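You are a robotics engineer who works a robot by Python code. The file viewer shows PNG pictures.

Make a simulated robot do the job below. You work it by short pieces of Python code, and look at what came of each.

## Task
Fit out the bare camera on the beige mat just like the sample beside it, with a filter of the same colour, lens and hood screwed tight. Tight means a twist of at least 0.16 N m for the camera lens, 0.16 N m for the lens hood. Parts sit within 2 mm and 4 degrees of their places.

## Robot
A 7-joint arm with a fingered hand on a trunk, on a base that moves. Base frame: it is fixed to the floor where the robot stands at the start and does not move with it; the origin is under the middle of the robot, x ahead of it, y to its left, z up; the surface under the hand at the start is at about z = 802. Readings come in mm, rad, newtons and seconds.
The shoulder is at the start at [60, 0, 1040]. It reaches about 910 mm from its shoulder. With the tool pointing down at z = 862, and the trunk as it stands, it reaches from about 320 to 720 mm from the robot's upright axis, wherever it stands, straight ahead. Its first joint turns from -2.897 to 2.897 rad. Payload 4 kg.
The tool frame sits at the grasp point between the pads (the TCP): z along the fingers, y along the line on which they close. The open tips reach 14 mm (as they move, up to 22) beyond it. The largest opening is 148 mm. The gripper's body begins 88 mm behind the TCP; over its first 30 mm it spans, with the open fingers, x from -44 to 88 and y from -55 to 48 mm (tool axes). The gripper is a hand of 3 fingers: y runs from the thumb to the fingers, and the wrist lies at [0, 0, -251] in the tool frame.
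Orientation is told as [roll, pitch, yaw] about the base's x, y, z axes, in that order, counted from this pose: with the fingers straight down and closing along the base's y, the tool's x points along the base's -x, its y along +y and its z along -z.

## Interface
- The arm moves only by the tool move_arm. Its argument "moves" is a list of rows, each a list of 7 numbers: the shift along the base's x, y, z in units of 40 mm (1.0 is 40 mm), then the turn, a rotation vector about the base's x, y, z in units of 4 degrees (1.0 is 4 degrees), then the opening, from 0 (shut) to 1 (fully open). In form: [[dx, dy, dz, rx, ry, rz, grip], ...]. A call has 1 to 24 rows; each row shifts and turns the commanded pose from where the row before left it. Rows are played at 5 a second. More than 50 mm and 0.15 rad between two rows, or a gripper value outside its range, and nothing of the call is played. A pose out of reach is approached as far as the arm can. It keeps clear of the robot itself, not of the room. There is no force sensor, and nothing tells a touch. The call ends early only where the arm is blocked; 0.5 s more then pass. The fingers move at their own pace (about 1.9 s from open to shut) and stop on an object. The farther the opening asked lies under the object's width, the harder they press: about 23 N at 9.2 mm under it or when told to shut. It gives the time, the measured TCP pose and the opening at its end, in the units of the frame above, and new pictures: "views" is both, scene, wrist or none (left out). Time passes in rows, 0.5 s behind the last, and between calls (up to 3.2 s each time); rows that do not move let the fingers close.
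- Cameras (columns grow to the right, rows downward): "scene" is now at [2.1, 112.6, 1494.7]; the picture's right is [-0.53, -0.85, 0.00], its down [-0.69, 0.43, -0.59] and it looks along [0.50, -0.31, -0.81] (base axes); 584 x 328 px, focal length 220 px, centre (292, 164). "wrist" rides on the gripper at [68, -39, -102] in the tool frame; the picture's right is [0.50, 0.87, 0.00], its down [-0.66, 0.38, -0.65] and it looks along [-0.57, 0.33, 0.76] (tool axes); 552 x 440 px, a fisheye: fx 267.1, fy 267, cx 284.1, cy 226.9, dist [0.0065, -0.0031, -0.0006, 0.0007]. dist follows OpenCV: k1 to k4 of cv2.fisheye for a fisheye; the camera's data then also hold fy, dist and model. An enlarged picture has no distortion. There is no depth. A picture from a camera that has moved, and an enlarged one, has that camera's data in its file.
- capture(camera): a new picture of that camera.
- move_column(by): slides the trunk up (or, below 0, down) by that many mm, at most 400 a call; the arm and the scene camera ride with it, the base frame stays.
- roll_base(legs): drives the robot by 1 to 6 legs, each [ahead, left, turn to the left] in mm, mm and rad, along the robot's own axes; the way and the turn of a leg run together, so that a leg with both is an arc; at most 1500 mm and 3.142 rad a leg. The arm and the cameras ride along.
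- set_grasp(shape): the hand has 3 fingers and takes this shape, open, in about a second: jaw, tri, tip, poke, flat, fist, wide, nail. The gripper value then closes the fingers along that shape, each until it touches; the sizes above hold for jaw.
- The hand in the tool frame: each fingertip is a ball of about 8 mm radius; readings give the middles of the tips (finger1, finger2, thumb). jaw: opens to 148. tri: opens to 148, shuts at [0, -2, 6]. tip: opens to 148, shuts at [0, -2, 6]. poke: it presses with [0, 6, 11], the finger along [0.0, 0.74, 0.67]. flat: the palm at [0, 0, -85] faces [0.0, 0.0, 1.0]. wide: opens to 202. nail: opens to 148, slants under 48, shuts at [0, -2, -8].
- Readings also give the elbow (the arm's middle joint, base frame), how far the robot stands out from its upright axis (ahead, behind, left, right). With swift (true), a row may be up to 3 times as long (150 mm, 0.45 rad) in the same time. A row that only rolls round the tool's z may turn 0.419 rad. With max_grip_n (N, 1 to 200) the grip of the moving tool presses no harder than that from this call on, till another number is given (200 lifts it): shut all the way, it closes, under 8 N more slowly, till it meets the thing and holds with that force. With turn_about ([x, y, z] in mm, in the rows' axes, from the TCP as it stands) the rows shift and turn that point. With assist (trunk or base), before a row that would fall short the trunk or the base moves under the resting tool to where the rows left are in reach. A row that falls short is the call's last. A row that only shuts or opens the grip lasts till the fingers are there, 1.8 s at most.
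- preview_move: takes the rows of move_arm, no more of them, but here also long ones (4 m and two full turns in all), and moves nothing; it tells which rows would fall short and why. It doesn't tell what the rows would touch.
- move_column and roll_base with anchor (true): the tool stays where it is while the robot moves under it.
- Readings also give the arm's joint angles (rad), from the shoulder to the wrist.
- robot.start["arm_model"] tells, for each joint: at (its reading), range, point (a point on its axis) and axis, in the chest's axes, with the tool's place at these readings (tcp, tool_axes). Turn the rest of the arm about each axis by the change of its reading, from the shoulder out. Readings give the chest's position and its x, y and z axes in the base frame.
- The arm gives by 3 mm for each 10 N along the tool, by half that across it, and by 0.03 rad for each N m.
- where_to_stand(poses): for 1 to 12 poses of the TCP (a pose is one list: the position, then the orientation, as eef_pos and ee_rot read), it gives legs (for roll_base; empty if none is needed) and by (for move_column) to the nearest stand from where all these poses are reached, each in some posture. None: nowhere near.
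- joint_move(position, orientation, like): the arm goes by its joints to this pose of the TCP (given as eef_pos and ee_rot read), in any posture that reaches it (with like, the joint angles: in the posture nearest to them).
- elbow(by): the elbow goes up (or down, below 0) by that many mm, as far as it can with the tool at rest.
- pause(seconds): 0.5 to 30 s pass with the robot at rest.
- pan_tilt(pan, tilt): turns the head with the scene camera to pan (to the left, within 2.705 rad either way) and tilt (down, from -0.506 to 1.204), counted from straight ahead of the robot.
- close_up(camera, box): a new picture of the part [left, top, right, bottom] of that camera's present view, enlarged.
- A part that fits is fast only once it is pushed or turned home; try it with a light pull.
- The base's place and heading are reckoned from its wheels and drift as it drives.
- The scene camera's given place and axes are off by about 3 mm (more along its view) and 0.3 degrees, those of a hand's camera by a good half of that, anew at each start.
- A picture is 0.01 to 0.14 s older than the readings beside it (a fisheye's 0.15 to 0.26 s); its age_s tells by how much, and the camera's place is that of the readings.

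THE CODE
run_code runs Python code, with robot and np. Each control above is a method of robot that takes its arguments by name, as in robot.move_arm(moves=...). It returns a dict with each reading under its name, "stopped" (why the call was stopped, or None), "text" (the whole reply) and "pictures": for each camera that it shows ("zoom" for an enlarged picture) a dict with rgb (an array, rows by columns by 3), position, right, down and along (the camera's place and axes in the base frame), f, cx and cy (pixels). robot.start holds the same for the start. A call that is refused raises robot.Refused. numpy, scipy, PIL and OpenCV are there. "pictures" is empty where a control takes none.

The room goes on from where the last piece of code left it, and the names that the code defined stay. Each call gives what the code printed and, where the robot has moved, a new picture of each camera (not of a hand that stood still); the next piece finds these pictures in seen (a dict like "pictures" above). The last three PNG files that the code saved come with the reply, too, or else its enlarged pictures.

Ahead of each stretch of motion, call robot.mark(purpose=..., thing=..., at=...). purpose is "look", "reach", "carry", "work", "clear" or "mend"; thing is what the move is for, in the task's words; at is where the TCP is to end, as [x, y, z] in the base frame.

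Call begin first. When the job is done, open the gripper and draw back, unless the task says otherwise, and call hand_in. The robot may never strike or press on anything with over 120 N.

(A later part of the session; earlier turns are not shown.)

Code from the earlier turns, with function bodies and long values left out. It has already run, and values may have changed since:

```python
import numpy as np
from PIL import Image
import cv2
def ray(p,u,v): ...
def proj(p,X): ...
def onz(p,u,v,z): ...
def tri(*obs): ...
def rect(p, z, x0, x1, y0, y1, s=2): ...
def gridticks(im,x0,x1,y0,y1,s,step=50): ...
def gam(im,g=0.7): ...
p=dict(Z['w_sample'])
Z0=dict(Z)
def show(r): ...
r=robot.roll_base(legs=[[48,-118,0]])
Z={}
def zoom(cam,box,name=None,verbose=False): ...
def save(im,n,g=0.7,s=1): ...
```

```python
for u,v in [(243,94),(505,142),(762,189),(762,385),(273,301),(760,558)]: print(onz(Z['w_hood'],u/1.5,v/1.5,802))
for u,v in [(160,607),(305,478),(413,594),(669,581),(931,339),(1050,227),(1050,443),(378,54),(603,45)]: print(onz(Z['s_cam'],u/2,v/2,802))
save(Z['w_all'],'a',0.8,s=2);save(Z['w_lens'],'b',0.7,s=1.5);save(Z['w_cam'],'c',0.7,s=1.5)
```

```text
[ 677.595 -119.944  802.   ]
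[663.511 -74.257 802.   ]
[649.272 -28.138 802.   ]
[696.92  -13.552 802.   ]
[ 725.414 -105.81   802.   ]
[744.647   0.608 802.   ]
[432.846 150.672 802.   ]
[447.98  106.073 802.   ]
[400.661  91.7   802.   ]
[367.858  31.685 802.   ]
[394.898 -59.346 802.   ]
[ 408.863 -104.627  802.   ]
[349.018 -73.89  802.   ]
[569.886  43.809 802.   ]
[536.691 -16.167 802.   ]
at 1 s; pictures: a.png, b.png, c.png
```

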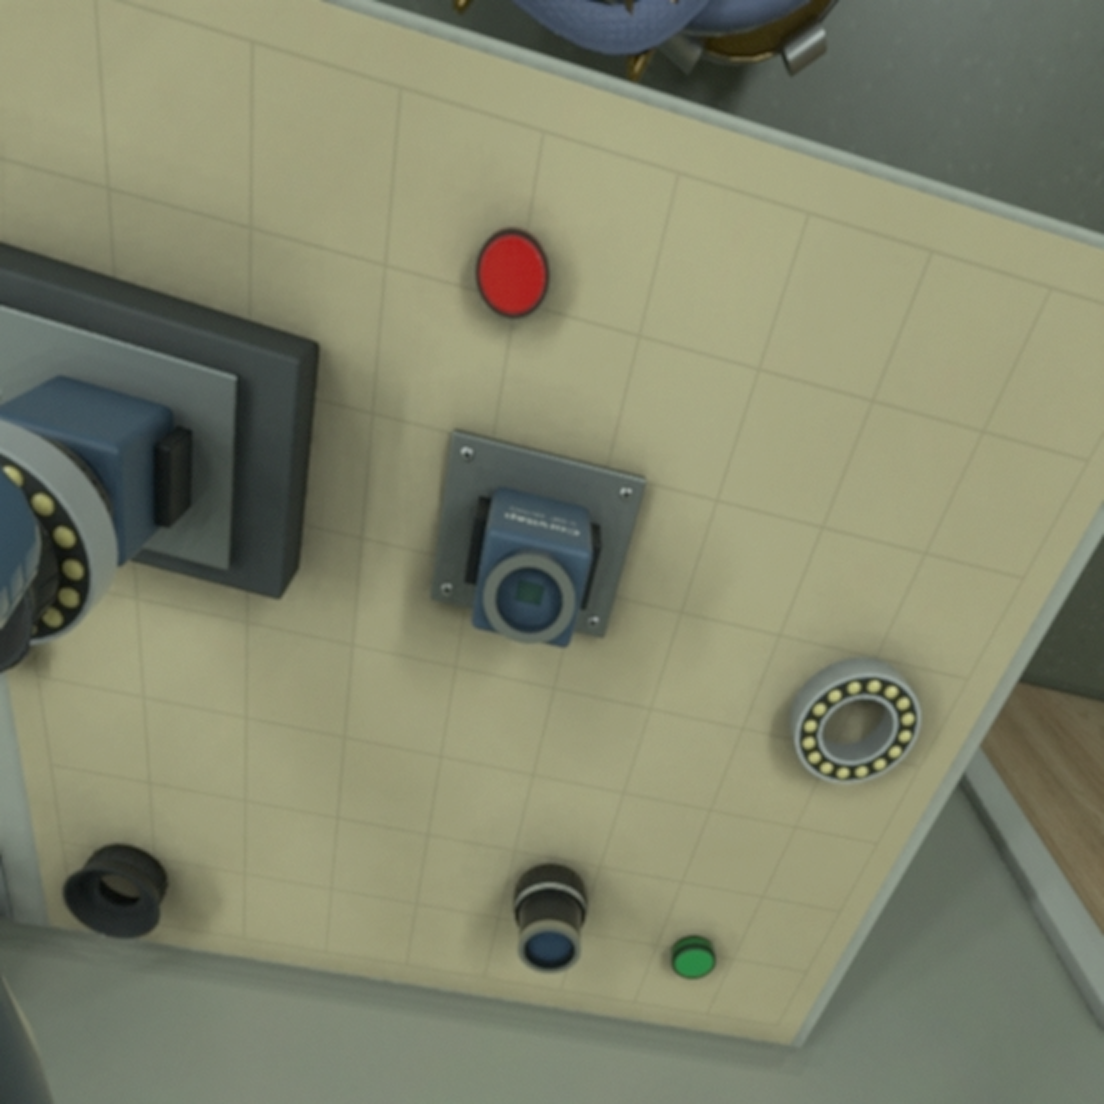

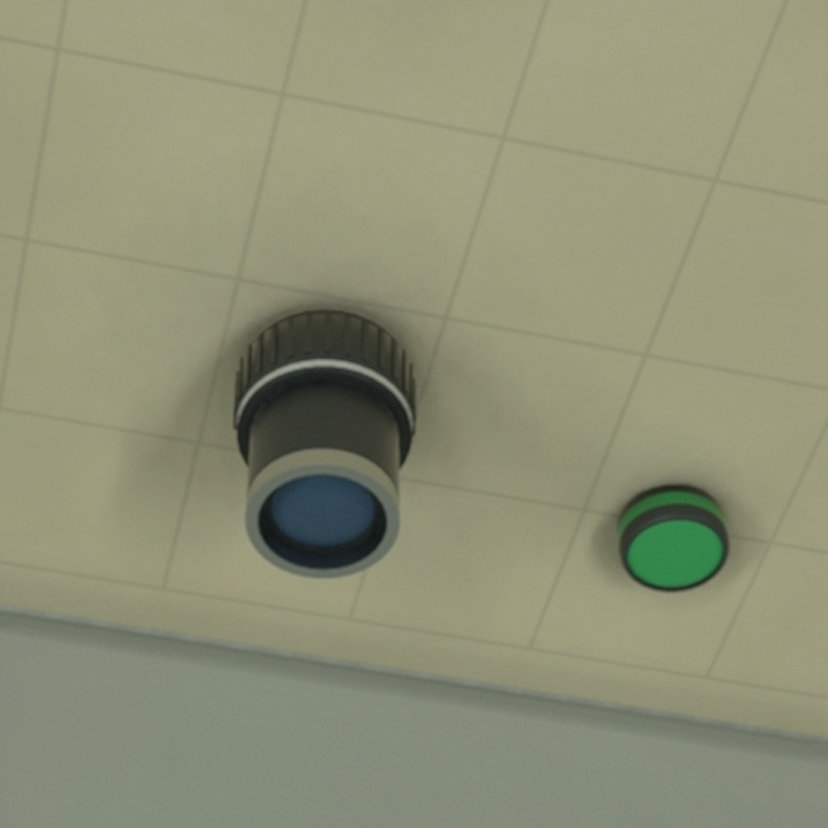

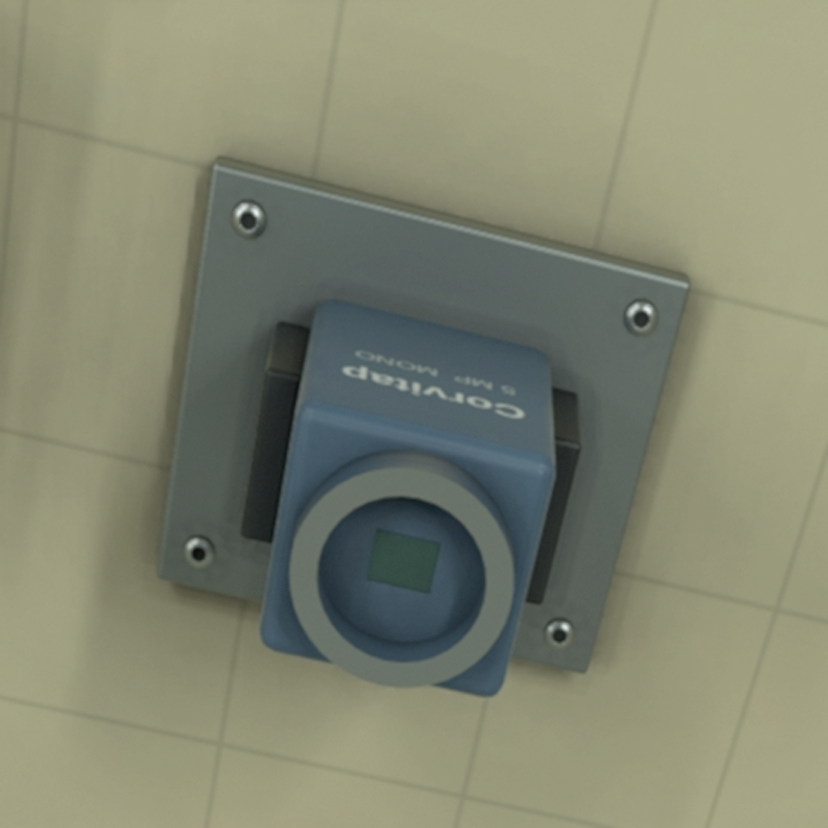

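```python
import time
from scipy.optimize import least_squares
from scipy.spatial.transform import Rotation as Rot
from scipy import ndimage as ndi
MAT=dict(th=np.radians(16.8),su=49.8,sv=48.3,z=802.)
def matax(M=None):
    M=M or MAT; return np.array([np.cos(M['th']),np.sin(M['th']),0]),np.array([-np.sin(M['th']),np.cos(M['th']),0])
U,Vv=matax()
o=np.array([663.5,-74.3,802])-7*49.8*U-48.3*Vv;MAT['x']=o[0];MAT['y']=o[1]
NI,NJ=8,9
def mat2w(a,b,M=None):
    M=M or MAT;U,V=matax(M)
    return np.array([M['x'],M['y'],M['z']])+np.asarray(a)[...,None]*U+np.asarray(b)[...,None]*V
def Rc(p): 
    R=np.stack([p['right'],p['down'],p['along']],1).astype(float)
    u,s,vt=np.linalg.svd(R);return u@vt
def withpose(p,R,t):
    q=dict(p);q['right'],q['down'],q['along']=R[:,0],R[:,1],R[:,2];q['position']=np.array(t);return q
def camrays(p,uv):
    uv=np.asarray(uv,float)
    if p.get('model')=='fisheye':
        x=(uv[:,0]-p['cx'])/p['f'];y=(uv[:,1]-p['cy'])/p['fy'];td=np.hypot(x,y);t=td.copy();k=p['dist']
        for _ in range(20): t=td/(1+k[0]*t**2+k[1]*t**4+k[2]*t**6+k[3]*t**8)
        s=np.sin(t)/np.maximum(td,1e-9);c=np.stack([x*s,y*s,np.cos(t)],1)
    else: c=np.stack([(uv[:,0]-p['cx'])/p['f'],(uv[:,1]-p['cy'])/p['f'],np.ones(len(uv))],1)
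    return c/np.linalg.norm(c,axis=1,keepdims=True)
def gridpts(p,win=6.0,step=5.0,M=None):
    """returns cam rays, family, index of grid line points"""
    M=M or MAT
    im=p['rgb'].astype(np.float32);g=np.log(im.mean(2)+1);H,W=g.shape
    out=[];offs=np.arange(-win-3,win+3.01,0.2);al=np.linspace(-2.2,2.2,9)
    for fam,n,s,L,so in ((0,NI,M['su'],NJ*M['sv'],M['sv']),(1,NJ,M['sv'],NI*M['su'],M['su'])):
        ts=np.arange(step/2,L,step);ts=ts[np.abs((ts+so/2)%so-so/2)>3.5+min(win,3)]
        for k in range(n+1):
            T,O,A=np.meshgrid(ts,offs,al,indexing='ij')
            P=mat2w(k*s+O,T+A,M) if fam==0 else mat2w(T+A,k*s+O,M)
            front=((P-p['position'])@np.array(p['along'])>1).all((1,2))
            uv=proj(p,P.reshape(-1,3)).reshape(*T.shape,2)
            ok=front&(uv[...,0]>1).all((1,2))&(uv[...,0]<W-2).all((1,2))&(uv[...,1]>1).all((1,2))&(uv[...,1]<H-2).all((1,2))
            for i in np.where(ok)[0]:
                c=[uv[i,...,1]-PO,uv[i,...,0]-PO]
                pr=ndi.map_coordinates(g,c,order=1).mean(1)
                rgb=np.stack([ndi.map_coordinates(im[...,ch],c,order=1).mean(1) for ch in range(3)],1)
                if not ((rgb[:,2]<0.9*rgb[:,1])&(rgb[:,0]>0.85*rgb[:,1])&(rgb[:,0]<1.25*rgb[:,1])&(rgb[:,1]>45)).all(): continue
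                ppm=np.linalg.norm(uv[i,-1,4]-uv[i,0,4])/(offs[-1]-offs[0])
                sg=max(0.5,0.9/ppm)/0.2
                d2=ndi.gaussian_filter1d(pr,sg,order=2,mode='nearest',truncate=6)*sg**2
                m=np.abs(offs)<=win;j=np.where(m)[0][np.argmax(d2[m])]
                if d2[j]<0.004 or d2[j]>0.08 or not(d2[j]>=d2[j-1] and d2[j]>=d2[j+1]): continue
                far=(np.abs(np.arange(len(offs))-j)>3*sg)&m
                if far.any() and d2[far].max()>0.6*d2[j]: continue
                of=offs[j]+0.2*0.5*(d2[j-1]-d2[j+1])/(d2[j-1]-2*d2[j]+d2[j+1])
                Q=mat2w(k*s+of,ts[i],M) if fam==0 else mat2w(ts[i],k*s+of,M)
                out.append((*camrays(p,proj(p,Q))[0],fam,k,ppm))
    return np.array(out).reshape(-1,6)
PO=0.5   # pixel centres at +0.5
def gridres(G,R,t,M=None):
    M=M or MAT;U,V=matax(M)
    d=G[:,:3]@R.T;X=t+d*((M['z']-t[2])/d[:,2])[:,None]-np.array([M['x'],M['y'],M['z']])
    return np.where(G[:,3]==0,X@U-G[:,4]*M['su'],X@V-G[:,4]*M['sv'])
def gridsig(G): return np.hypot(0.05,0.2/G[:,5])
def fitpose(G,R0,t0,st=3.,sr=0.006):
    def f(x): return np.r_[gridres(G,Rot.from_rotvec(x[3:]).as_matrix()@R0,t0+x[:3])/gridsig(G),x[:3]/st,x[3:]/sr]
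    s=least_squares(f,np.zeros(6),loss='soft_l1',f_scale=2,x_scale=[1,1,1,.002,.002,.002])
    s=least_squares(f,s.x,loss='cauchy',f_scale=2,x_scale=[1,1,1,.002,.002,.002])
    R=Rot.from_rotvec(s.x[3:]).as_matrix()@R0;t=t0+s.x[:3]
    return R,t,s.x,np.median(np.abs(gridres(G,R,t)))
t0=time.time()
GV={}
for name,D,keys in (('w1',Z,['w_all','w_cam','w_lens','w_hood','w_ring','w_red']),('s1',Z,['s_sample','s_cam','s_left']),('w0',Z0,['w_all','w_cam','w_lens','w_ring','w_red','w_sample','w_lens2','w_floor']),('s0',Z0,['s_cam','s_sample','s_lens','s_hood','s_lens2'])):
    G=np.vstack([gridpts(D[k],win=9) for k in keys]);p=D[keys[0]]
    R,t,x,e=fitpose(G,Rc(p),np.array(p['position']))
    G=np.vstack([gridpts(withpose(D[k],R,t),win=3) for k in keys])
    R,t,x,e=fitpose(G,Rc(p),np.array(p['position']))
    GV[name]=dict(G=G,R0=Rc(p),t0=np.array(p['position']),R=R,t=t)
    print(name,len(G),x[:3],np.degrees(x[3:]),e,time.time()-t0)
```

```text
w1 1187 [ 3.65  -1.763  4.776] [0.197 0.65  0.152] 0.1969557060269267 2.191315174102783
s1 980 [ 1.252  3.518 12.84 ] [ 0.259  0.37  -0.134] 0.09851775300440124 3.4214813709259033
w0 1533 [1.323 1.412 3.403] [0.043 0.422 0.13 ] 0.1737018731977571 5.642670154571533
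s0 1151 [-0.96   5.682 11.335] [ 0.224  0.274 -0.132] 0.09288903163701434 7.247670412063599
at 1 s; pictures: none, as the robot has not moved
```

```python
for k in GV: GV[k]['cam']=k[0];GV[k]['stand']=0 if k[1]=='0' else 1
CAL={'w':np.zeros(6),'s':np.zeros(6)}
def corr(R0,t0,c): return R0@Rot.from_rotvec(c[3:]).as_matrix(), t0+R0@c[:3]
def BA(names=None,verbose=True,sub=400,zprior=(802,3)):
    names=names or list(GV);rng=np.random.default_rng(0)
    Gs={n:GV[n]['G'][rng.permutation(len(GV[n]['G']))[:sub]] for n in names}
    keys=['x','y','z','th','su','sv']
    def unpack(x):
        M=dict(zip(keys,x[:6]));cal={'w':x[6:12],'s':x[12:18]};b=x[18:21];P={}
        for i,n in enumerate(names):
            v=GV[n];R,t=corr(v['R0'],v['t0'],cal[v['cam']])
            if v['stand']==0:
                Rz=Rot.from_rotvec([0,0,b[2]]).as_matrix();R=Rz@R;t=Rz@t+[b[0],b[1],0]
            e=x[21+6*i:27+6*i];P[n]=(Rot.from_rotvec(e[3:]).as_matrix()@R,t+e[:3])
        return M,cal,b,P
    def f(x):
        M,cal,b,P=unpack(x);r=[]
        for n in names:
            e=gridres(Gs[n],*P[n],M)/gridsig(Gs[n]);r.append(np.sign(e)*2*np.sqrt(np.log1p((e/2)**2)))
        r+= [[(M['z']-zprior[0])/zprior[1]],cal['w'][:3]/1.7,cal['w'][3:]/0.003,cal['s'][:3]/np.array([3,3,5]),cal['s'][3:]/0.0052,b/np.array([3,3,0.005])]
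        e=x[21:].reshape(-1,6);r+=[(e[:,:3]/0.5).ravel(),(e[:,3:]/0.0012).ravel()]
        return np.concatenate(r)
    x0=np.r_[[MAT[k] for k in keys],CAL['w'],CAL['s'],np.zeros(3),np.zeros(6*len(names))]
    for i,n in enumerate(names):
        v=GV[n];R,t=corr(v['R0'],v['t0'],CAL[v['cam']]);x0[21+6*i:24+6*i]=v['t']-t;x0[24+6*i:27+6*i]=Rot.from_matrix(v['R']@R.T).as_rotvec()
    s=least_squares(f,x0,x_scale='jac');M,cal,b,P=unpack(s.x);sd=np.sqrt(np.diag(np.linalg.inv(s.jac.T@s.jac)))
    MAT.update(M);CAL.update(cal)
    for i,n in enumerate(names):
        GV[n]['R'],GV[n]['t']=P[n]
        if verbose: print(n,len(GV[n]['G']),'noise',s.x[21+6*i:24+6*i],np.degrees(s.x[24+6*i:27+6*i]),'res',round(np.median(np.abs(gridres(GV[n]['G'],*P[n]))),3))
    print({k:round(float(v),4) for k,v in M.items()},sd[:6]);print('w',cal['w'][:3],np.degrees(cal['w'][3:]),'sd',sd[6:9]);print('s',cal['s'][:3],np.degrees(cal['s'][3:]),'base',b)
BA()
for n in GV:
    v=GV[n];r=gridres(v['G'],v['R'],v['t'])
    print(n,[[round(float(np.median(r[(v['G'][:,3]==fm)&(v['G'][:,4]==k)])),2) if ((v['G'][:,3]==fm)&(v['G'][:,4]==k)).sum()>3 else None for k in range(10)] for fm in (0,1)])
```

```text
w1 1187 noise [ 0.079 -0.179  0.249] [0.027 0.084 0.016] res 0.093
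s1 980 noise [-0.098  0.281 -0.146] [ 0.004 -0.012 -0.005] res 0.05
w0 1533 noise [-0.178  0.09  -0.475] [ 0.011 -0.045 -0.003] res 0.073
s0 1151 noise [ 0.199 -0.196  0.037] [ 0.02   0.011 -0.001] res 0.053
{'x': 339.8329, 'y': -211.2194, 'z': 814.1405, 'th': 0.2929, 'su': 47.7892, 'sv': 46.1005} [1.686 1.95  2.564 0.003 0.31  0.299]
w [-0.317 -2.845  0.997] [0.097 0.303 0.148] sd [1.524 1.499 1.472]
s [-4.512  1.083 11.209] [-0.239 -0.259  0.308] base [ 0.764 -3.821  0.001]
w1 [[None, 0.05, 0.04, 0.03, 0.02, 0.04, 0.08, 0.1, 0.19, None], [-0.28, 0.01, 0.24, -0.03, 0.18, -0.08, 0.2, -0.06, 0.21, 0.04]]
s1 [[None, 0.01, -0.01, -0.01, -0.0, -0.01, 0.0, 0.02, 0.06, None], [-0.21, -0.02, 0.18, -0.08, 0.14, -0.11, 0.12, -0.11, 0.13, -0.12]]
w0 [[1.71, -0.0, 0.02, -0.0, 0.02, 0.05, 0.02, 0.02, -0.0, None], [-0.06, 0.1, 0.28, -0.02, 0.24, -0.04, 0.25, -0.04, 0.25, 0.06]]
s0 [[None, 0.02, 0.01, 0.01, -0.01, -0.01, -0.0, -0.0, 0.02, None], [-0.18, 0.04, 0.23, -0.07, 0.19, -0.09, 0.13, -0.12, 0.06, -0.12]]
at 1 s; pictures: none, as the robot has not moved
```

```python
LO=np.zeros((2,10))
def gridres(G,R,t,M=None):
    M=M or MAT;U,V=matax(M)
    d=G[:,:3]@R.T;X=t+d*((M['z']-t[2])/d[:,2])[:,None]-np.array([M['x'],M['y'],M['z']])
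    return np.where(G[:,3]==0,(X@U/M['su']-G[:,4])*49.5,(X@V/M['sv']-G[:,4])*48)-LO[G[:,3].astype(int),G[:,4].astype(int)]
def updLO():
    G=np.vstack([GV[n]['G'] for n in GV]);r=np.concatenate([gridres(GV[n]['G'],GV[n]['R'],GV[n]['t']) for n in GV])
    for fm in (0,1):
        for k in range(10):
            m=(G[:,3]==fm)&(G[:,4]==k)&(np.abs(r)<0.7)
            if m.sum()>15: LO[fm,k]+=np.median(r[m])
        n=9 if fm==0 else 10;ks=np.arange(n);LO[fm,:n]-=np.polyval(np.polyfit(ks,LO[fm,:n],1),ks)
updLO();BA(verbose=False);updLO();BA();print(LO)
```

```text
{'x': 341.525, 'y': -217.6842, 'z': 802.5461, 'th': 0.2925, 'su': 49.4636, 'sv': 47.7233} [1.692 1.961 2.588 0.003 0.314 0.303]
w [-0.456 -0.434  0.125] [0.098 0.283 0.158] sd [1.524 1.501 1.472]
s [-1.35   0.234 -2.84 ] [-0.233 -0.233  0.322] base [-0.813  0.053  0.001]
w1 1187 noise [ 0.114 -0.111  0.309] [0.019 0.08  0.009] res 0.093
s1 980 noise [-0.09   0.107 -0.012] [ 0.009 -0.005 -0.002] res 0.019
w0 1533 noise [-0.114  0.065 -0.343] [ 0.016 -0.042  0.002] res 0.057
s0 1151 noise [ 0.091 -0.063  0.031] [ 0.014  0.005 -0.005] res 0.023
{'x': 341.5186, 'y': -217.737, 'z': 802.5455, 'th': 0.2925, 'su': 49.4623, 'sv': 47.7236} [1.692 1.961 2.588 0.003 0.314 0.303]
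w [-0.463 -0.45   0.121] [0.1   0.28  0.155] sd [1.524 1.501 1.472]
s [-1.393  0.223 -2.863] [-0.233 -0.227  0.319] base [-0.824  0.068  0.001]
[[-0.008  0.016  0.008 -0.008 -0.006 -0.007 -0.004 -0.002  0.011  0.   ]
 [-0.2    0.022  0.223 -0.076  0.161 -0.123  0.127 -0.151  0.126 -0.11 ]]
at 1 s; pictures: none, as the robot has not moved
```

```python
def C(p,view): return withpose(p,GV[view]['R'],GV[view]['t'])
W1={k:C(v,'w1') for k,v in Z.items() if k[0]=='w'};S1={k:C(v,'s1') for k,v in Z.items() if k[0]=='s'}
W0={k:C(v,'w0') for k,v in Z0.items() if k[0]=='w'};S0={k:C(v,'s0') for k,v in Z0.items() if k[0]=='s'}
print('mount',tri((W0['w_cam'],249,366),(S0['s_cam'],241,133),(W1['w_cam'],402/1.5,577/1.5),(S1['s_cam'],480/2,228/2)))
print('lens',tri((W0['w_lens2'],241,351),(S0['s_lens2'],258,107),(W1['w_lens'],323/1.5,521/1.5)))
print('ring',tri((W0['w_ring'],274,281),(W1['w_all'],857/2,730/2),(S0['s_lens'],287,254)))
print('red',tri((W0['w_red'],276,299),(W1['w_all'],513/2,273/2),(S0['s_cam'],410,254),(S1['s_cam'],824/2,456/2)))
print('hood',tri((W1['w_hood'],403/1.5,463/1.5),(S0['s_hood'],272,143)))
print('sample hood',tri((W0['w_sample2'],175,329),(S1['s_sample'],525/2,122/2)))
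def circ(c,r,z,n=120,a=None):
    a=np.linspace(0,2*np.pi,n,endpoint=False) if a is None else a
    return np.stack([c[0]+r*np.cos(a),c[1]+r*np.sin(a),np.full(len(a),z)],1)
def overlay(p,curves,s=2,g=0.6,crop=None):
    im=cv2.resize(gam(p['rgb'],g),None,fx=s,fy=s,interpolation=cv2.INTER_CUBIC)
    cols=[(255,0,0),(0,255,0),(255,255,0),(0,255,255),(255,0,255),(255,128,0),(80,80,255),(255,255,255)]
    for i,c in enumerate(curves):
        for u,v in proj(p,c)*s-0.5:
            if abs(u)<1e4 and abs(v)<1e4: cv2.circle(im,(int(round(u*16)),int(round(v*16))),12,cols[i%8],-1,cv2.LINE_AA,4)
    if crop is not None:
        uv=proj(p,np.vstack(curves))*s;l,t=np.maximum(uv.min(0)-crop,0).astype(int);r_,b=(uv.max(0)+crop).astype(int);im=im[t:b,l:r_]
    return im
def montage(ims,n):
    h=max(i.shape[0] for i in ims);Image.fromarray(np.hstack([np.pad(i,((0,h-i.shape[0]),(0,4),(0,0))) for i in ims])).save(n+'.png')
def edgefind(p,P3,N3,win=4,pol=0,thr=1.0,sig=1.0):
    """P3 points on curve, N3 neighbours along the curve; returns found px, normals, strength"""
    uv=proj(p,P3);tn=proj(p,N3)-uv;tn/=np.linalg.norm(tn,axis=1,keepdims=True);nm=np.stack([tn[:,1],-tn[:,0]],1)
    im=gam(p['rgb'],0.6).astype(np.float32);H,W=im.shape[:2];o=np.arange(-win-3,win+3.01,0.25);res=[]
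    for i in range(len(uv)):
        pts=uv[i]+o[:,None,None]*nm[i]+np.linspace(-1.5,1.5,5)[None,:,None]*tn[i]
        if pts.min()<1 or pts[...,0].max()>W-2 or pts[...,1].max()>H-2: continue
        pr=np.stack([ndi.map_coordinates(im[...,c],[pts[...,1]-PO,pts[...,0]-PO],order=1).mean(1) for c in range(3)],1)
        d=ndi.gaussian_filter1d(pr,sig/0.25,order=1,axis=0,mode='nearest')*4
        e=np.linalg.norm(d,axis=1)/np.sqrt(3) if pol==0 else pol*d.mean(1)
        m=np.abs(o)<=win;j=np.where(m)[0][np.argmax(e[m])]
        if e[j]<thr or e[j]<e[j-1] or e[j]<e[j+1]: continue
        of=o[j]+0.25*0.5*(e[j-1]-e[j+1])/(e[j-1]-2*e[j]+e[j+1]-1e-9)
        res.append((i,*(uv[i]+of*nm[i]),*nm[i],e[j]))
    return np.array(res).reshape(-1,6)
def fitrev(c,circles,pics,wins=(5,3,2),fixz=(),fixr=(),fixc=False,verbose=True):
    """circles: dict name->[r,z,side,(pol)] side: 'all','near','far' or (lo,hi) deg off the direction to the camera"""
    names=list(circles);x=np.r_[c[:2],np.ravel([circles[n][:2] for n in names])].astype(float);xi=x.copy()
    for win in wins:
        obs=[]
        for pi,p in enumerate(pics):
            a0=np.arctan2(p['position'][1]-x[1],p['position'][0]-x[0])
            for k,n in enumerate(names):
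                sd=circles[n][2];lo,hi={'all':(0,180),'near':(0,75),'far':(105,180)}[sd] if isinstance(sd,str) else sd
                a=np.arange(-178,180,4.);a=np.radians(a[(np.abs(a)>=lo)&(np.abs(a)<=hi)])+a0
                r_,z_=x[2+2*k:4+2*k];E=edgefind(p,circ(x,r_,z_,a=a),circ(x,r_,z_,a=a+0.01),win,circles[n][3] if len(circles[n])>3 else 0)
                if len(E): obs.append((p,k,a[E[:,0].astype(int)],E[:,1:3],E[:,3:5]))
        w=np.full(len(x),1/10.)
        for k,n in enumerate(names):
            if n in fixr: w[2+2*k]=1e3
            if n in fixz: w[3+2*k]=1e3
        if fixc: w[:2]=1e3
        def f(x): return np.concatenate([((proj(p,circ(x,*x[2+2*k:4+2*k],a=a))-uv)*nm).sum(1) for p,k,a,uv,nm in obs]+[(x-xi)*w])
        s=least_squares(f,x,loss='cauchy',f_scale=0.6);x=s.x
    out={n:[round(x[2+2*k],2),round(x[3+2*k],2),*circles[n][2:]] for k,n in enumerate(names)}
    if verbose: print('centre',x[:2],{n:[float(a) for a in v[:2]] for n,v in out.items()},'med px',round(np.median(np.abs(s.fun)),2),'n',len(s.fun))
    return x[:2],out
def curves(c,cs,n=60): return [circ(c,v[0],v[1],n) for v in cs.values()]
```

```text
mount (array([451.6,  40.2, 871.5]), [1.21, 0.5, 0.42, 0.59])
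lens (array([615. , 139.1, 857.1]), [0.4, 0.62, 0.3])
ring (array([448.5, 212.7, 820. ]), [0.45, 0.4, 0.16])
red (array([372.8, -11.2, 813.9]), [0.32, 0.16, 0.21, 0.45])
hood (array([726.8, -68.3, 826.1]), [0.35, 0.35])
sample hood (array([ 484.2, -110.6,  978.8]), [0.43, 0.43])
at 1 s; pictures: none, as the robot has not moved
```

```python
lensP=[W0['w_lens2'],S0['s_lens2'],W1['w_lens']]
cl,LENS=fitrev([615,139.1],dict(top_o=[17,857,'far'],top_i=[13.5,857,'all'],band=[17,852.5,(0,60),1],white=[21,826,(0,70),-1],bot=[21,809,(0,70),-1]),lensP)
montage([overlay(p,curves(cl,LENS),s=2.5,crop=40) for p in lensP],'a')
mP=[W0['w_cam'],W1['w_cam'],S1['s_cam'],S0['s_cam']]
cm,MOUNT=fitrev([451.6,40.2],dict(top_o=[17.5,871.5,'far'],top_i=[13,871.5,'all']),mP)
montage([overlay(p,curves(cm,MOUNT),s=2.5,crop=40) for p in mP],'b')
rP=[W0['w_ring'],W1['w_ring'],S1['s_left']]
cr,RING=fitrev([448.5,212.7],dict(top_o=[30.5,821,'far'],top_i=[17.5,821,'near'],bot=[30.5,802.5,'near'],bot_i=[17.5,802.5,(130,180)]),rP)
montage([overlay(p,curves(cr,RING),s=2,crop=40) for p in rP],'c')
```

```text
centre [616.05  139.474] {'top_o': [16.4, 856.18], 'top_i': [13.69, 856.14], 'band': [16.33, 850.9], 'white': [21.15, 823.76], 'bot': [19.37, 806.77]} med px 0.21 n 646
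centre [452.597  40.245] {'top_o': [16.97, 871.29], 'top_i': [12.73, 871.31]} med px 0.13 n 511
centre [449.077 213.331] {'top_o': [27.58, 819.72], 'top_i': [18.44, 819.71], 'bot': [32.18, 808.22], 'bot_i': [17.35, 802.29]} med px 0.15 n 379
at 1 s; pictures: a.png, b.png, c.png
```

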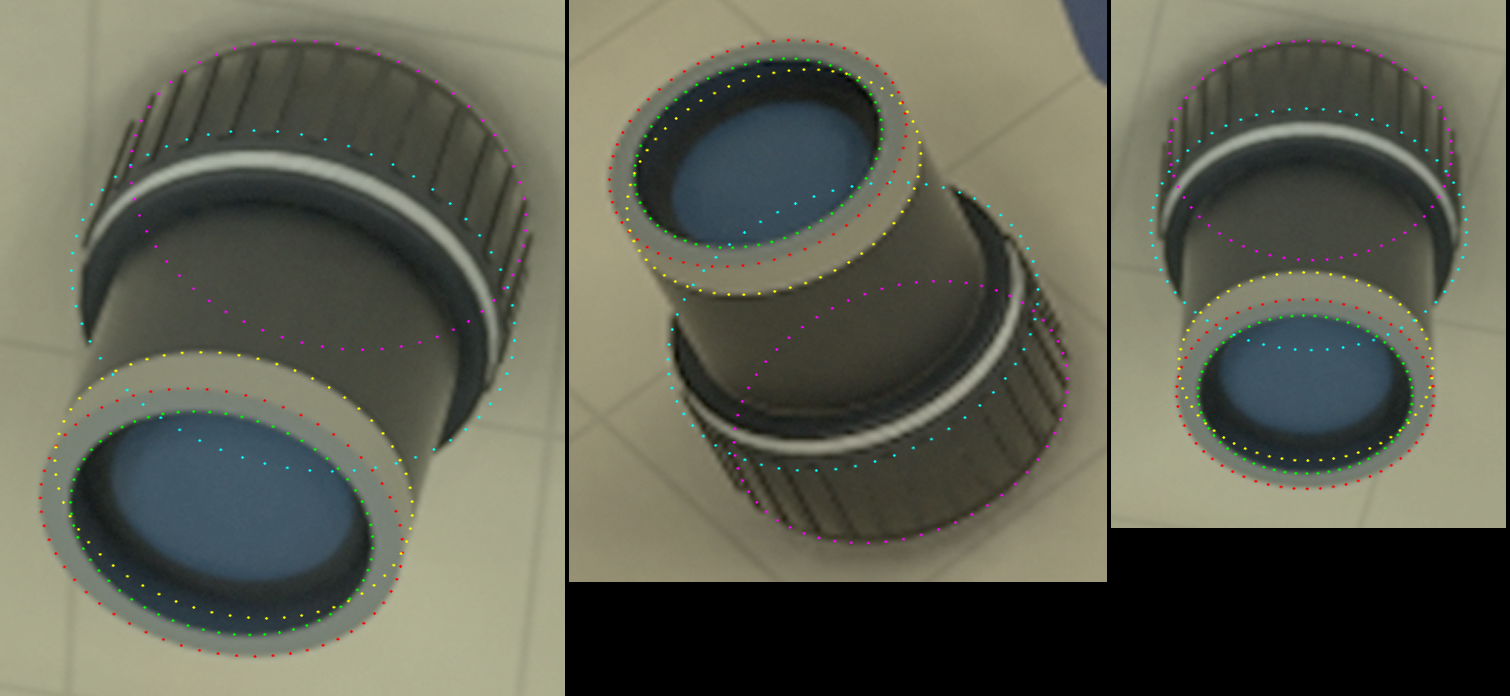

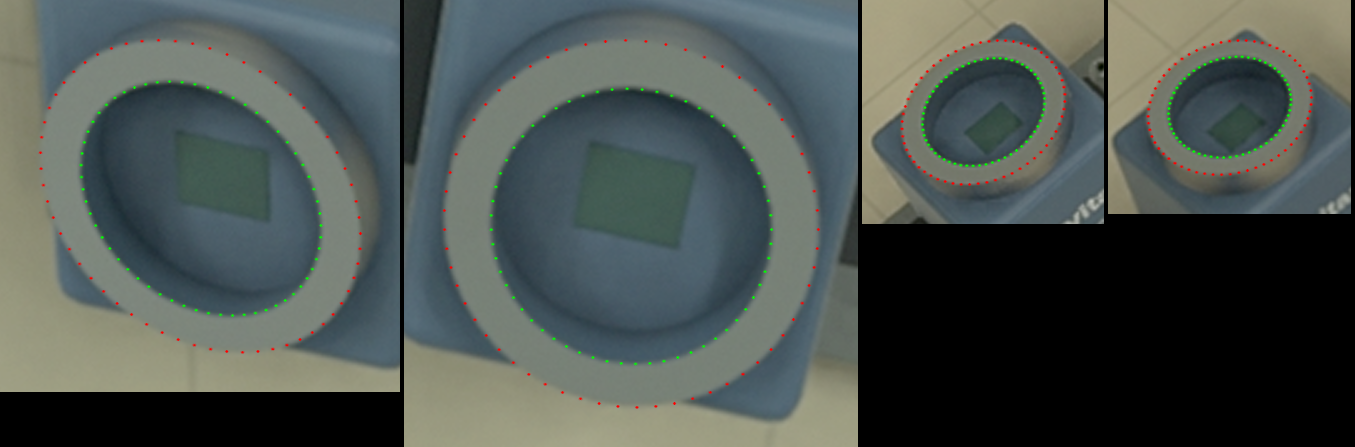

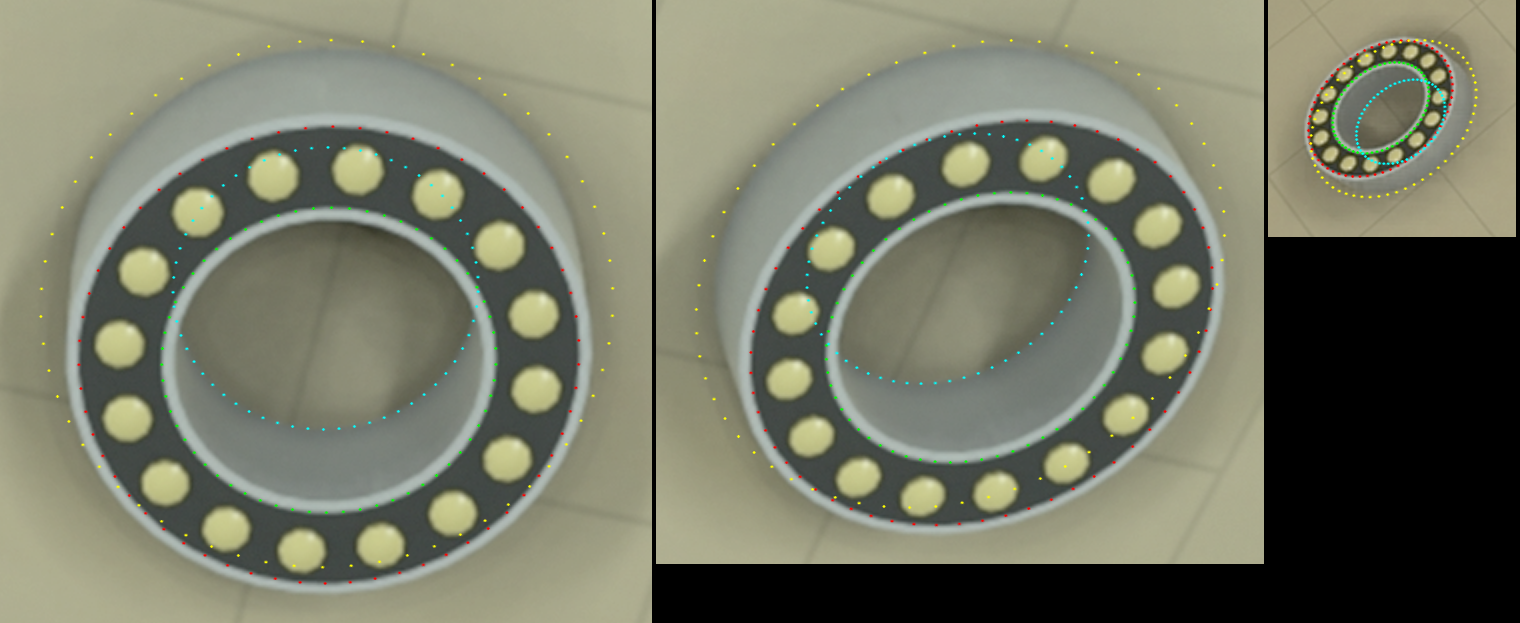

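```python
fP=[W0['w_red'],W1['w_red'],S1['s_cam'],S0['s_cam']]
cf,FILT=fitrev([373.3,-11],dict(top_i=[11.5,813.5,'all'],top_o=[13.2,813.2,'far'],bot=[13.2,802.5,(0,60)]),fP,fixz=['bot'],wins=(4,2,2))
montage([overlay(p,curves(cf,FILT),s=3,crop=40) for p in fP],'a')
hP=[W1['w_hood'],S0['s_hood']]
ch,HOOD=fitrev([722,-67.5],dict(top_o=[25,830,'far'],hole=[11.5,818,(0,60)],bot=[21,802.5,(0,70)],sh=[21,818,(0,50)]),hP,fixz=['bot'],wins=(12,6,3,2))
montage([overlay(p,curves(ch,HOOD),s=3,g=0.5,crop=40) for p in hP],'b')
sP=[W0['w_sample2'],S1['s_sample']]
cs,SAMP=fitrev([484.2,-110.6],dict(top_o=[25,978.8,'far'],hole=[11.5,965,'all'],ringtop=[27.6,942,(0,70)],ringbot=[29,925,(0,60)]),sP,wins=(8,5,3,2))
montage([overlay(p,curves(cs,SAMP),s=2.5,g=0.5,crop=90) for p in sP],'c')
```

```text
centre [373.347 -11.203] {'top_i': [11.36, 813.81], 'top_o': [13.12, 812.86], 'bot': [12.73, 802.5]} med px 0.14 n 562
centre [724.073 -67.426] {'top_o': [24.95, 829.15], 'hole': [11.44, 818.74], 'bot': [20.53, 802.5], 'sh': [20.66, 816.86]} med px 0.12 n 252
centre [ 486.779 -110.902] {'top_o': [24.84, 977.39], 'hole': [11.04, 966.35], 'ringtop': [27.56, 946.72], 'ringbot': [28.78, 929.18]} med px 0.16 n 379
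at 1 s; pictures: a.png, b.png, c.png
```

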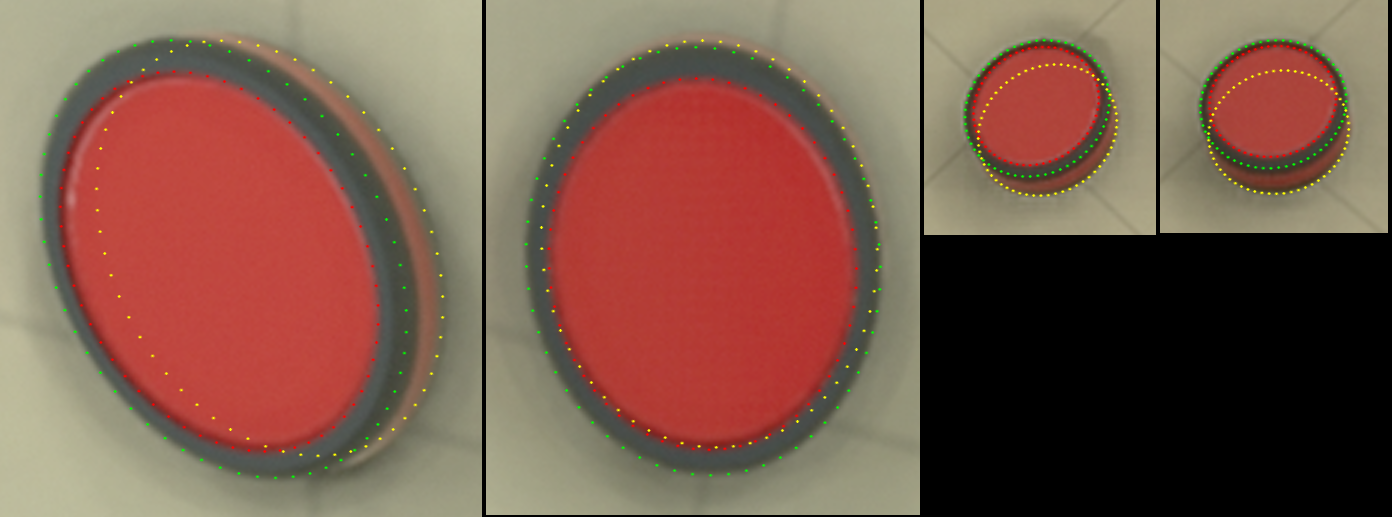

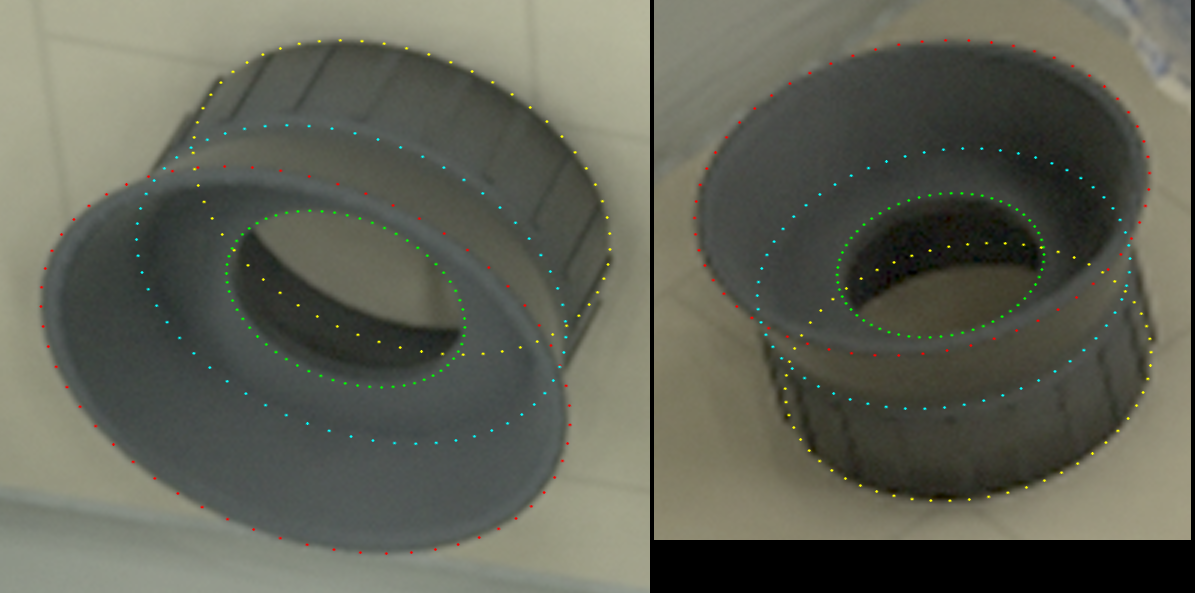

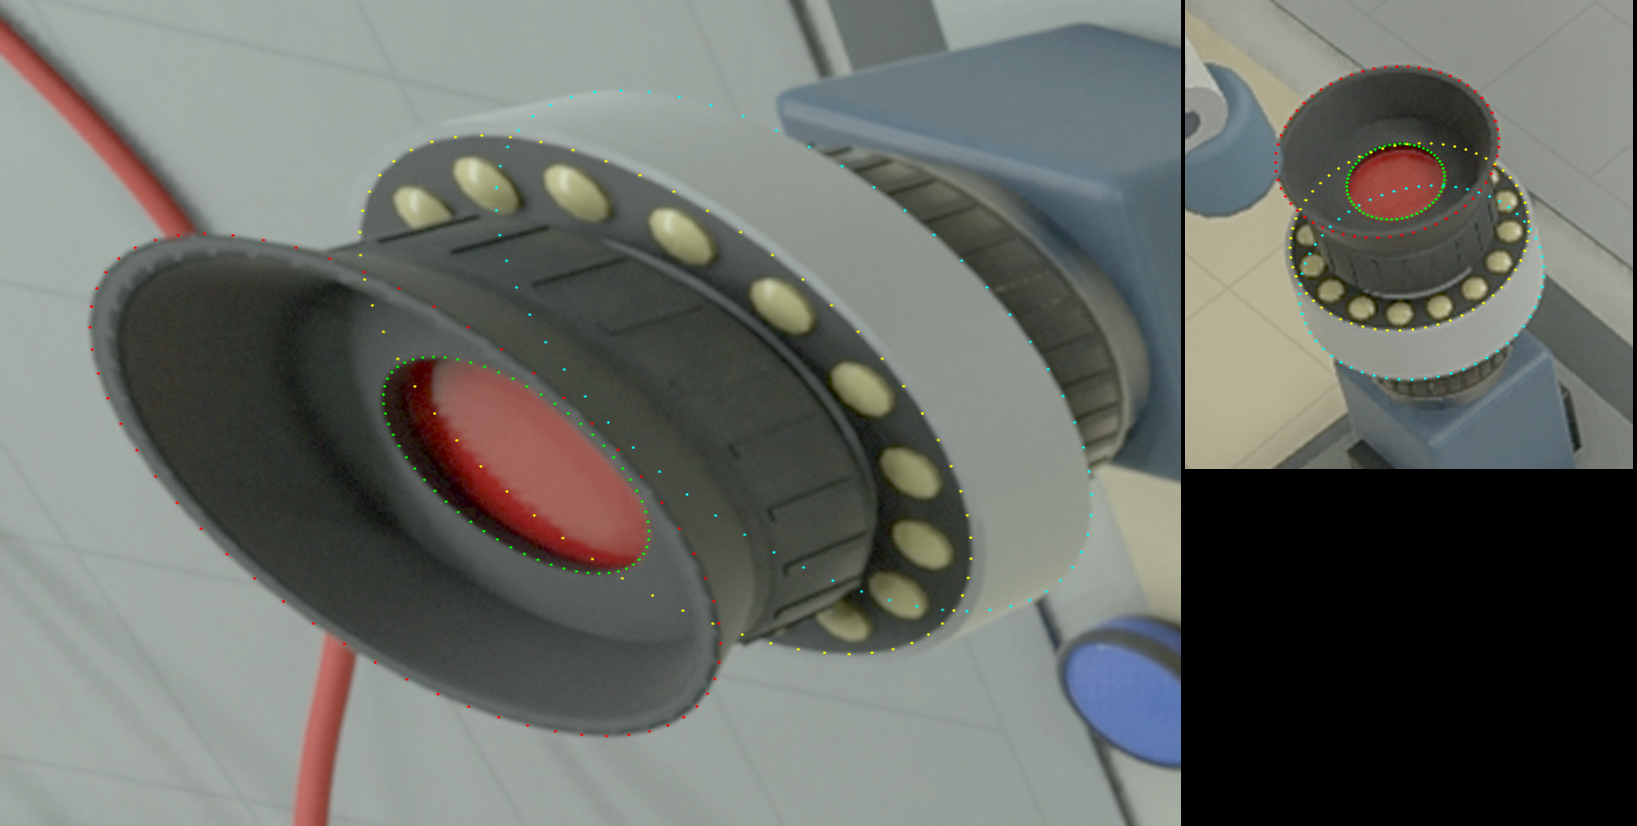

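```python
a=zoom('scene',[110,255,207,310],'s_skirt');b=zoom('scene',[180,0,320,70],'s_poster');c=zoom('wrist',[0,215,110,380],'w_poster')
save(a,'a',0.6,2);montage([overlay(b,[],s=1.5,g=0.9),overlay(c,[],s=1.5,g=0.9)],'b')
save(robot.start['pictures']['scene']['rgb'][:60,200:340],'c',0.9,7)
U,Vv=matax();O=np.array([MAT['x'],MAT['y'],MAT['z']])
def ab(X): X=np.array(X,float);X=X if len(X)==3 else np.r_[X,0];return np.round([(X-O)@U,(X-O)@Vv,X[2]],1)
print('hood',ab(ch),'lens',ab(cl),'mount',ab(cm),'sample',ab(cs))
print('mat back edge',ab(onz(W1['w_hood'],700/1.5,593/1.5,802.5)),ab(onz(W1['w_hood'],700/1.5,600/1.5,801)))
```

```text
hood [409.6  33.6   0. ] lens [365.9 262.9   0. ] mount [180.8 215.    0. ] sample [169.9  60.4   0. ]
mat back edge [458.2  82.9 802.5] [461.9  82.4 801. ]
at 1 s; pictures: a.png, b.png, c.png
```

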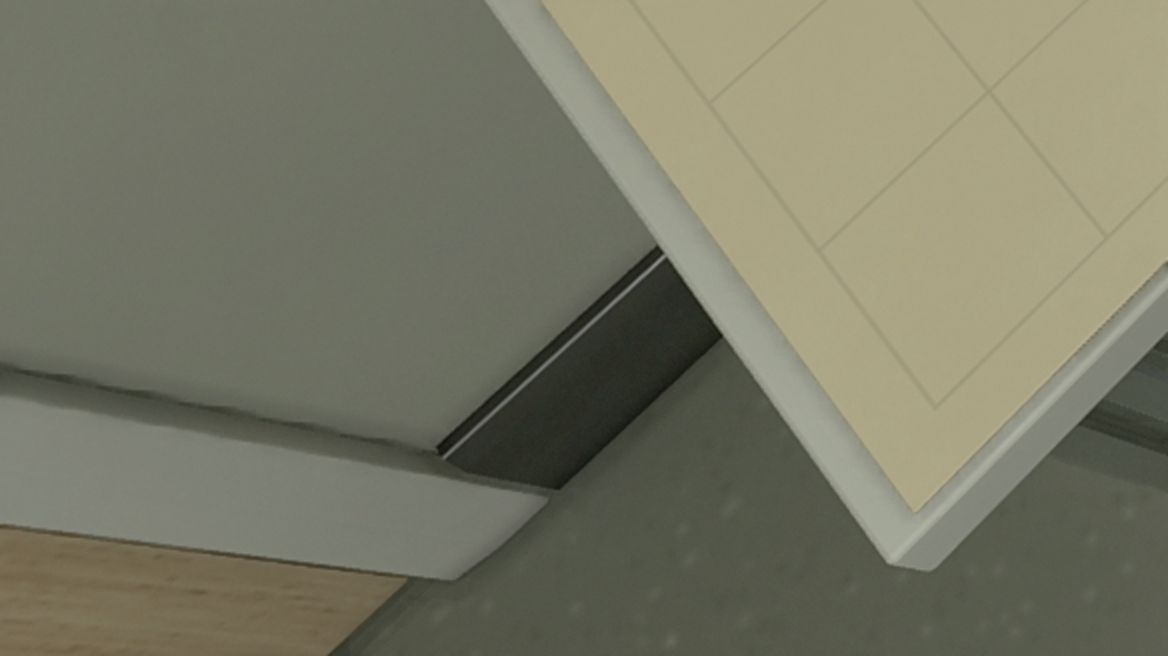

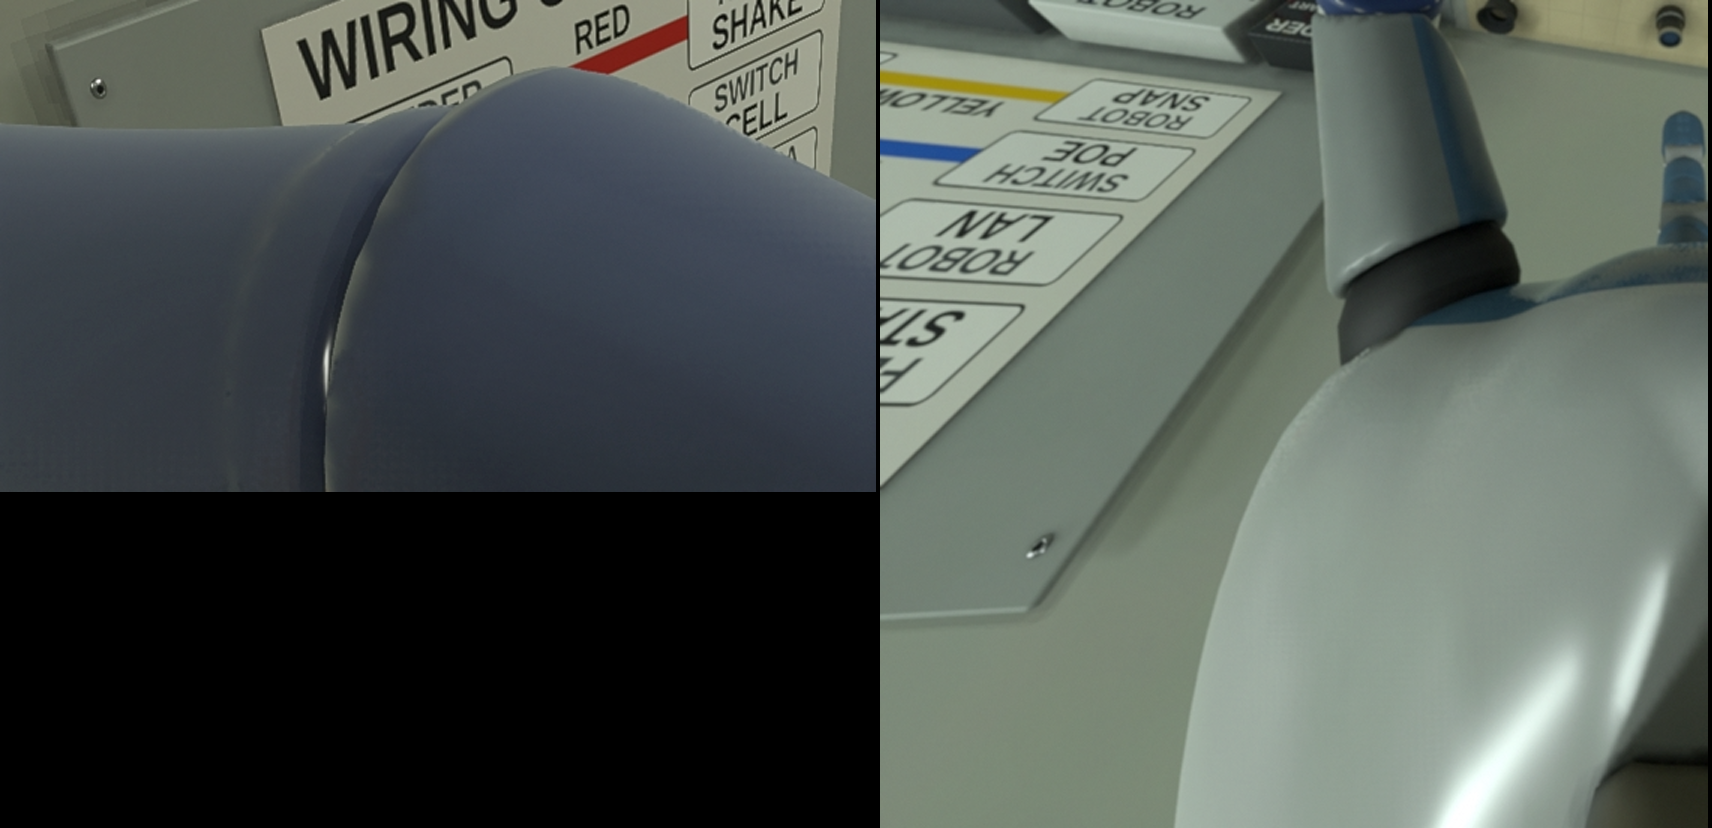

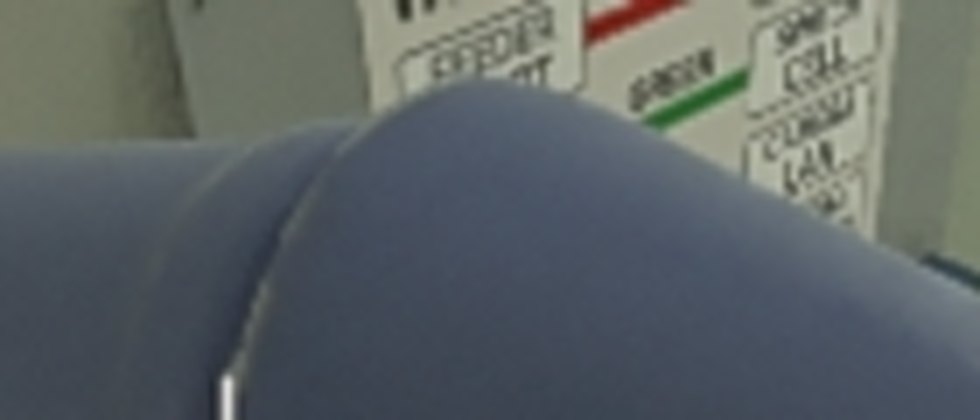

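```python
a=C(a,'s1');b=C(b,'s1');c=C(c,'w1')
for u,v in [(560,489),(722,337)]: print('skirt foot',ab(onz(a,u/2,v/2,0)))
for zz in (70,80,100): print('skirt top/wall',zz,ab(onz(a,438/2,448/2,zz)),ab(onz(a,657/2,247/2,zz)))
X,e=tri((b,98/1.5,88/1.5),(c,(1040-880)/1.5,546/1.5));print('screw',ab(X),e)
X,e=tri((b,50/1.5,45/1.5),(c,(1030-880)/1.5,607/1.5));print('board corner',ab(X),e)
def ona(p,u,v,aa):
    o,d=ray(p,u,v);return o+d*((aa-(o-O)@U)/(d@U))
print('board edge',[ab(ona(c,(u-880)/1.5,v/1.5,ab(X)[0])) for u,v in [(1030,607),(1320,203)]])
print('board foot',[ab(onz(W1['w_hood'],u/1.5,v/1.5,z)) for u,v,z in [(100,480,812),(100,505,802),(0,462,812),(140,505,802)]])
```

```text
skirt foot [467.9 730.5   0. ]
skirt foot [467.9 642.1   0. ]
skirt top/wall 70 [494.8 739.8  70. ] [495.4 626.   70. ]
skirt top/wall 80 [489.8 736.6  80. ] [490.4 623.6  80. ]
skirt top/wall 100 [479.8 730.3 100. ] [480.4 618.9 100. ]
screw [ 450.6  -54.9 1242.1] [0.08, 0.08]
board corner [ 455.4  -42.2 1261. ] [0.5, 0.5]
board edge [array([ 455.4,  -42.8, 1260.9]), array([ 455.4,  -42.9, 1058.2])]
board foot [array([443.9, -35.6, 812. ]), array([461.3, -42.5, 802. ]), array([443.4, -54.9, 812. ]), array([459.4, -34.1, 802. ])]
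at 1 s; pictures: none, as the robot has not moved
```

```python
from scipy.interpolate import make_interp_spline
CMD=dict(p=np.array(r['eef_pos'],float),R=Rot.from_euler('xyz',r['ee_rot']),g=1.0,yaw=float(r['ee_rot'][2]))
LOG=[];last=r
def bez(P,n=400):
    P=[np.array(p,float) for p in P];t=np.linspace(0,1,n)[:,None];L=[np.tile(p,(n,1)) for p in P]
    while len(L)>1: L=[(1-t)*a+t*b for a,b in zip(L[:-1],L[1:])]
    return L[0]
def ease(n,acc=0.25):
    t=(np.arange(n)+0.5)/n;v=np.minimum(1,np.minimum(t,1-t)/acc) if n>2 else np.ones(n);s=np.cumsum(v);return s/s[-1]
def plan(ctrl,yaw=None,g=None,v=40,w=8.2,n=None,tilt=(0,0),yspan=(0,1),gspan=(0,1),start=None):
    """Bezier path from the commanded pose through control points; returns list of (p,R,g,yaw)"""
    S=start or (CMD['p'],CMD['R'],CMD['g'],CMD['yaw'])
    B=bez([S[0]]+list(ctrl));d=np.r_[0,np.cumsum(np.linalg.norm(np.diff(B,axis=0),axis=1))]
    y0=S[3];y1=y0 if yaw is None else np.radians(yaw);g0=S[2];g1=g0 if g is None else g
    t0=(S[1]*Rot.from_rotvec([0,0,-y0])).as_rotvec();t1=np.r_[np.radians(tilt),0] if tilt is not None else t0
    fr=lambda s,sp:np.clip((s-sp[0])/(sp[1]-sp[0]),0,1)
    for k in ([n] if n else range(1,80)):
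        s=ease(k);ys=y0+(y1-y0)*fr(s,yspan)
        if n or (np.diff(np.r_[0,s]).max()*d[-1]<=v and np.abs(np.diff(np.r_[y0,ys])).max()<=np.radians(w)): break
    P=np.stack([np.interp(s*d[-1],d,B[:,i]) for i in range(3)],1) if d[-1]>1e-9 else np.tile(B[0],(k,1))
    return [(P[i],Rot.from_rotvec(t0+(t1-t0)*s[i])*Rot.from_rotvec([0,0,ys[i]]),g0+(g1-g0)*fr(s[i],gspan),ys[i]) for i in range(k)]
def torows(path):
    p,R=CMD['p'],CMD['R'];rows=[]
    for q,Q,g,y in path:
        rows.append([*((q-p)/40),*(np.degrees((Q*R.inv()).as_rotvec())/4),g]);p,R=q,Q
    return [[round(float(a),6) for a in r_] for r_ in rows]
def run(path,**kw):
    global last
    for i in range(0,len(path),24):
        part=path[i:i+24];r=robot.move_arm(moves=torows(part),**kw);last=r
        CMD.update(p=part[-1][0].copy(),R=part[-1][1],g=part[-1][2],yaw=part[-1][3]);LOG.append((dict(CMD),{k:v for k,v in r.items() if k!='pictures'}))
        if r['stopped']: print('STOPPED',r['text']);break
    er=(Rot.from_euler('xyz',r['ee_rot'])*CMD['R'].inv()).as_rotvec()
    print('rows',len(path),'t',r['t'],'cmd',CMD['p'],round(np.degrees(CMD['yaw']),1),'| pos',r['eef_pos'],'d',np.array(r['eef_pos'])-CMD['p'],'drot(deg)',np.degrees(er))
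    print('  gap',r['finger_gap'],r['fingertips'],'q',r['joint angles'],'chest',r['chest position'])
    return r
def preview(path): print(robot.preview_move(moves=torows(path[:24]))['text'])
def G_(mm): return mm/148.
path=plan([[560,111,1070],[616,139.5,990],[616,139.5,900]],yaw=70,g=G_(66),gspan=(0,0.8))
print(len(path));preview(path)
robot.mark(purpose='reach',thing='camera lens',at=[616,139.5,830])
r=run(path)
```

```text
Traceback (most recent call last):
  File "code20", line 3, in <module>
    CMD=dict(p=np.array(r['eef_pos'],float),R=Rot.from_euler('xyz',r['ee_rot']),g=1.0,yaw=float(r['ee_rot'][2]))
                        ~^^^^^^^^^^^
IndexError: only integers, slices (`:`), ellipsis (`...`), numpy.newaxis (`None`) and integer or boolean arrays are valid indices
at 1 s; pictures: none, as the robot has not moved
```

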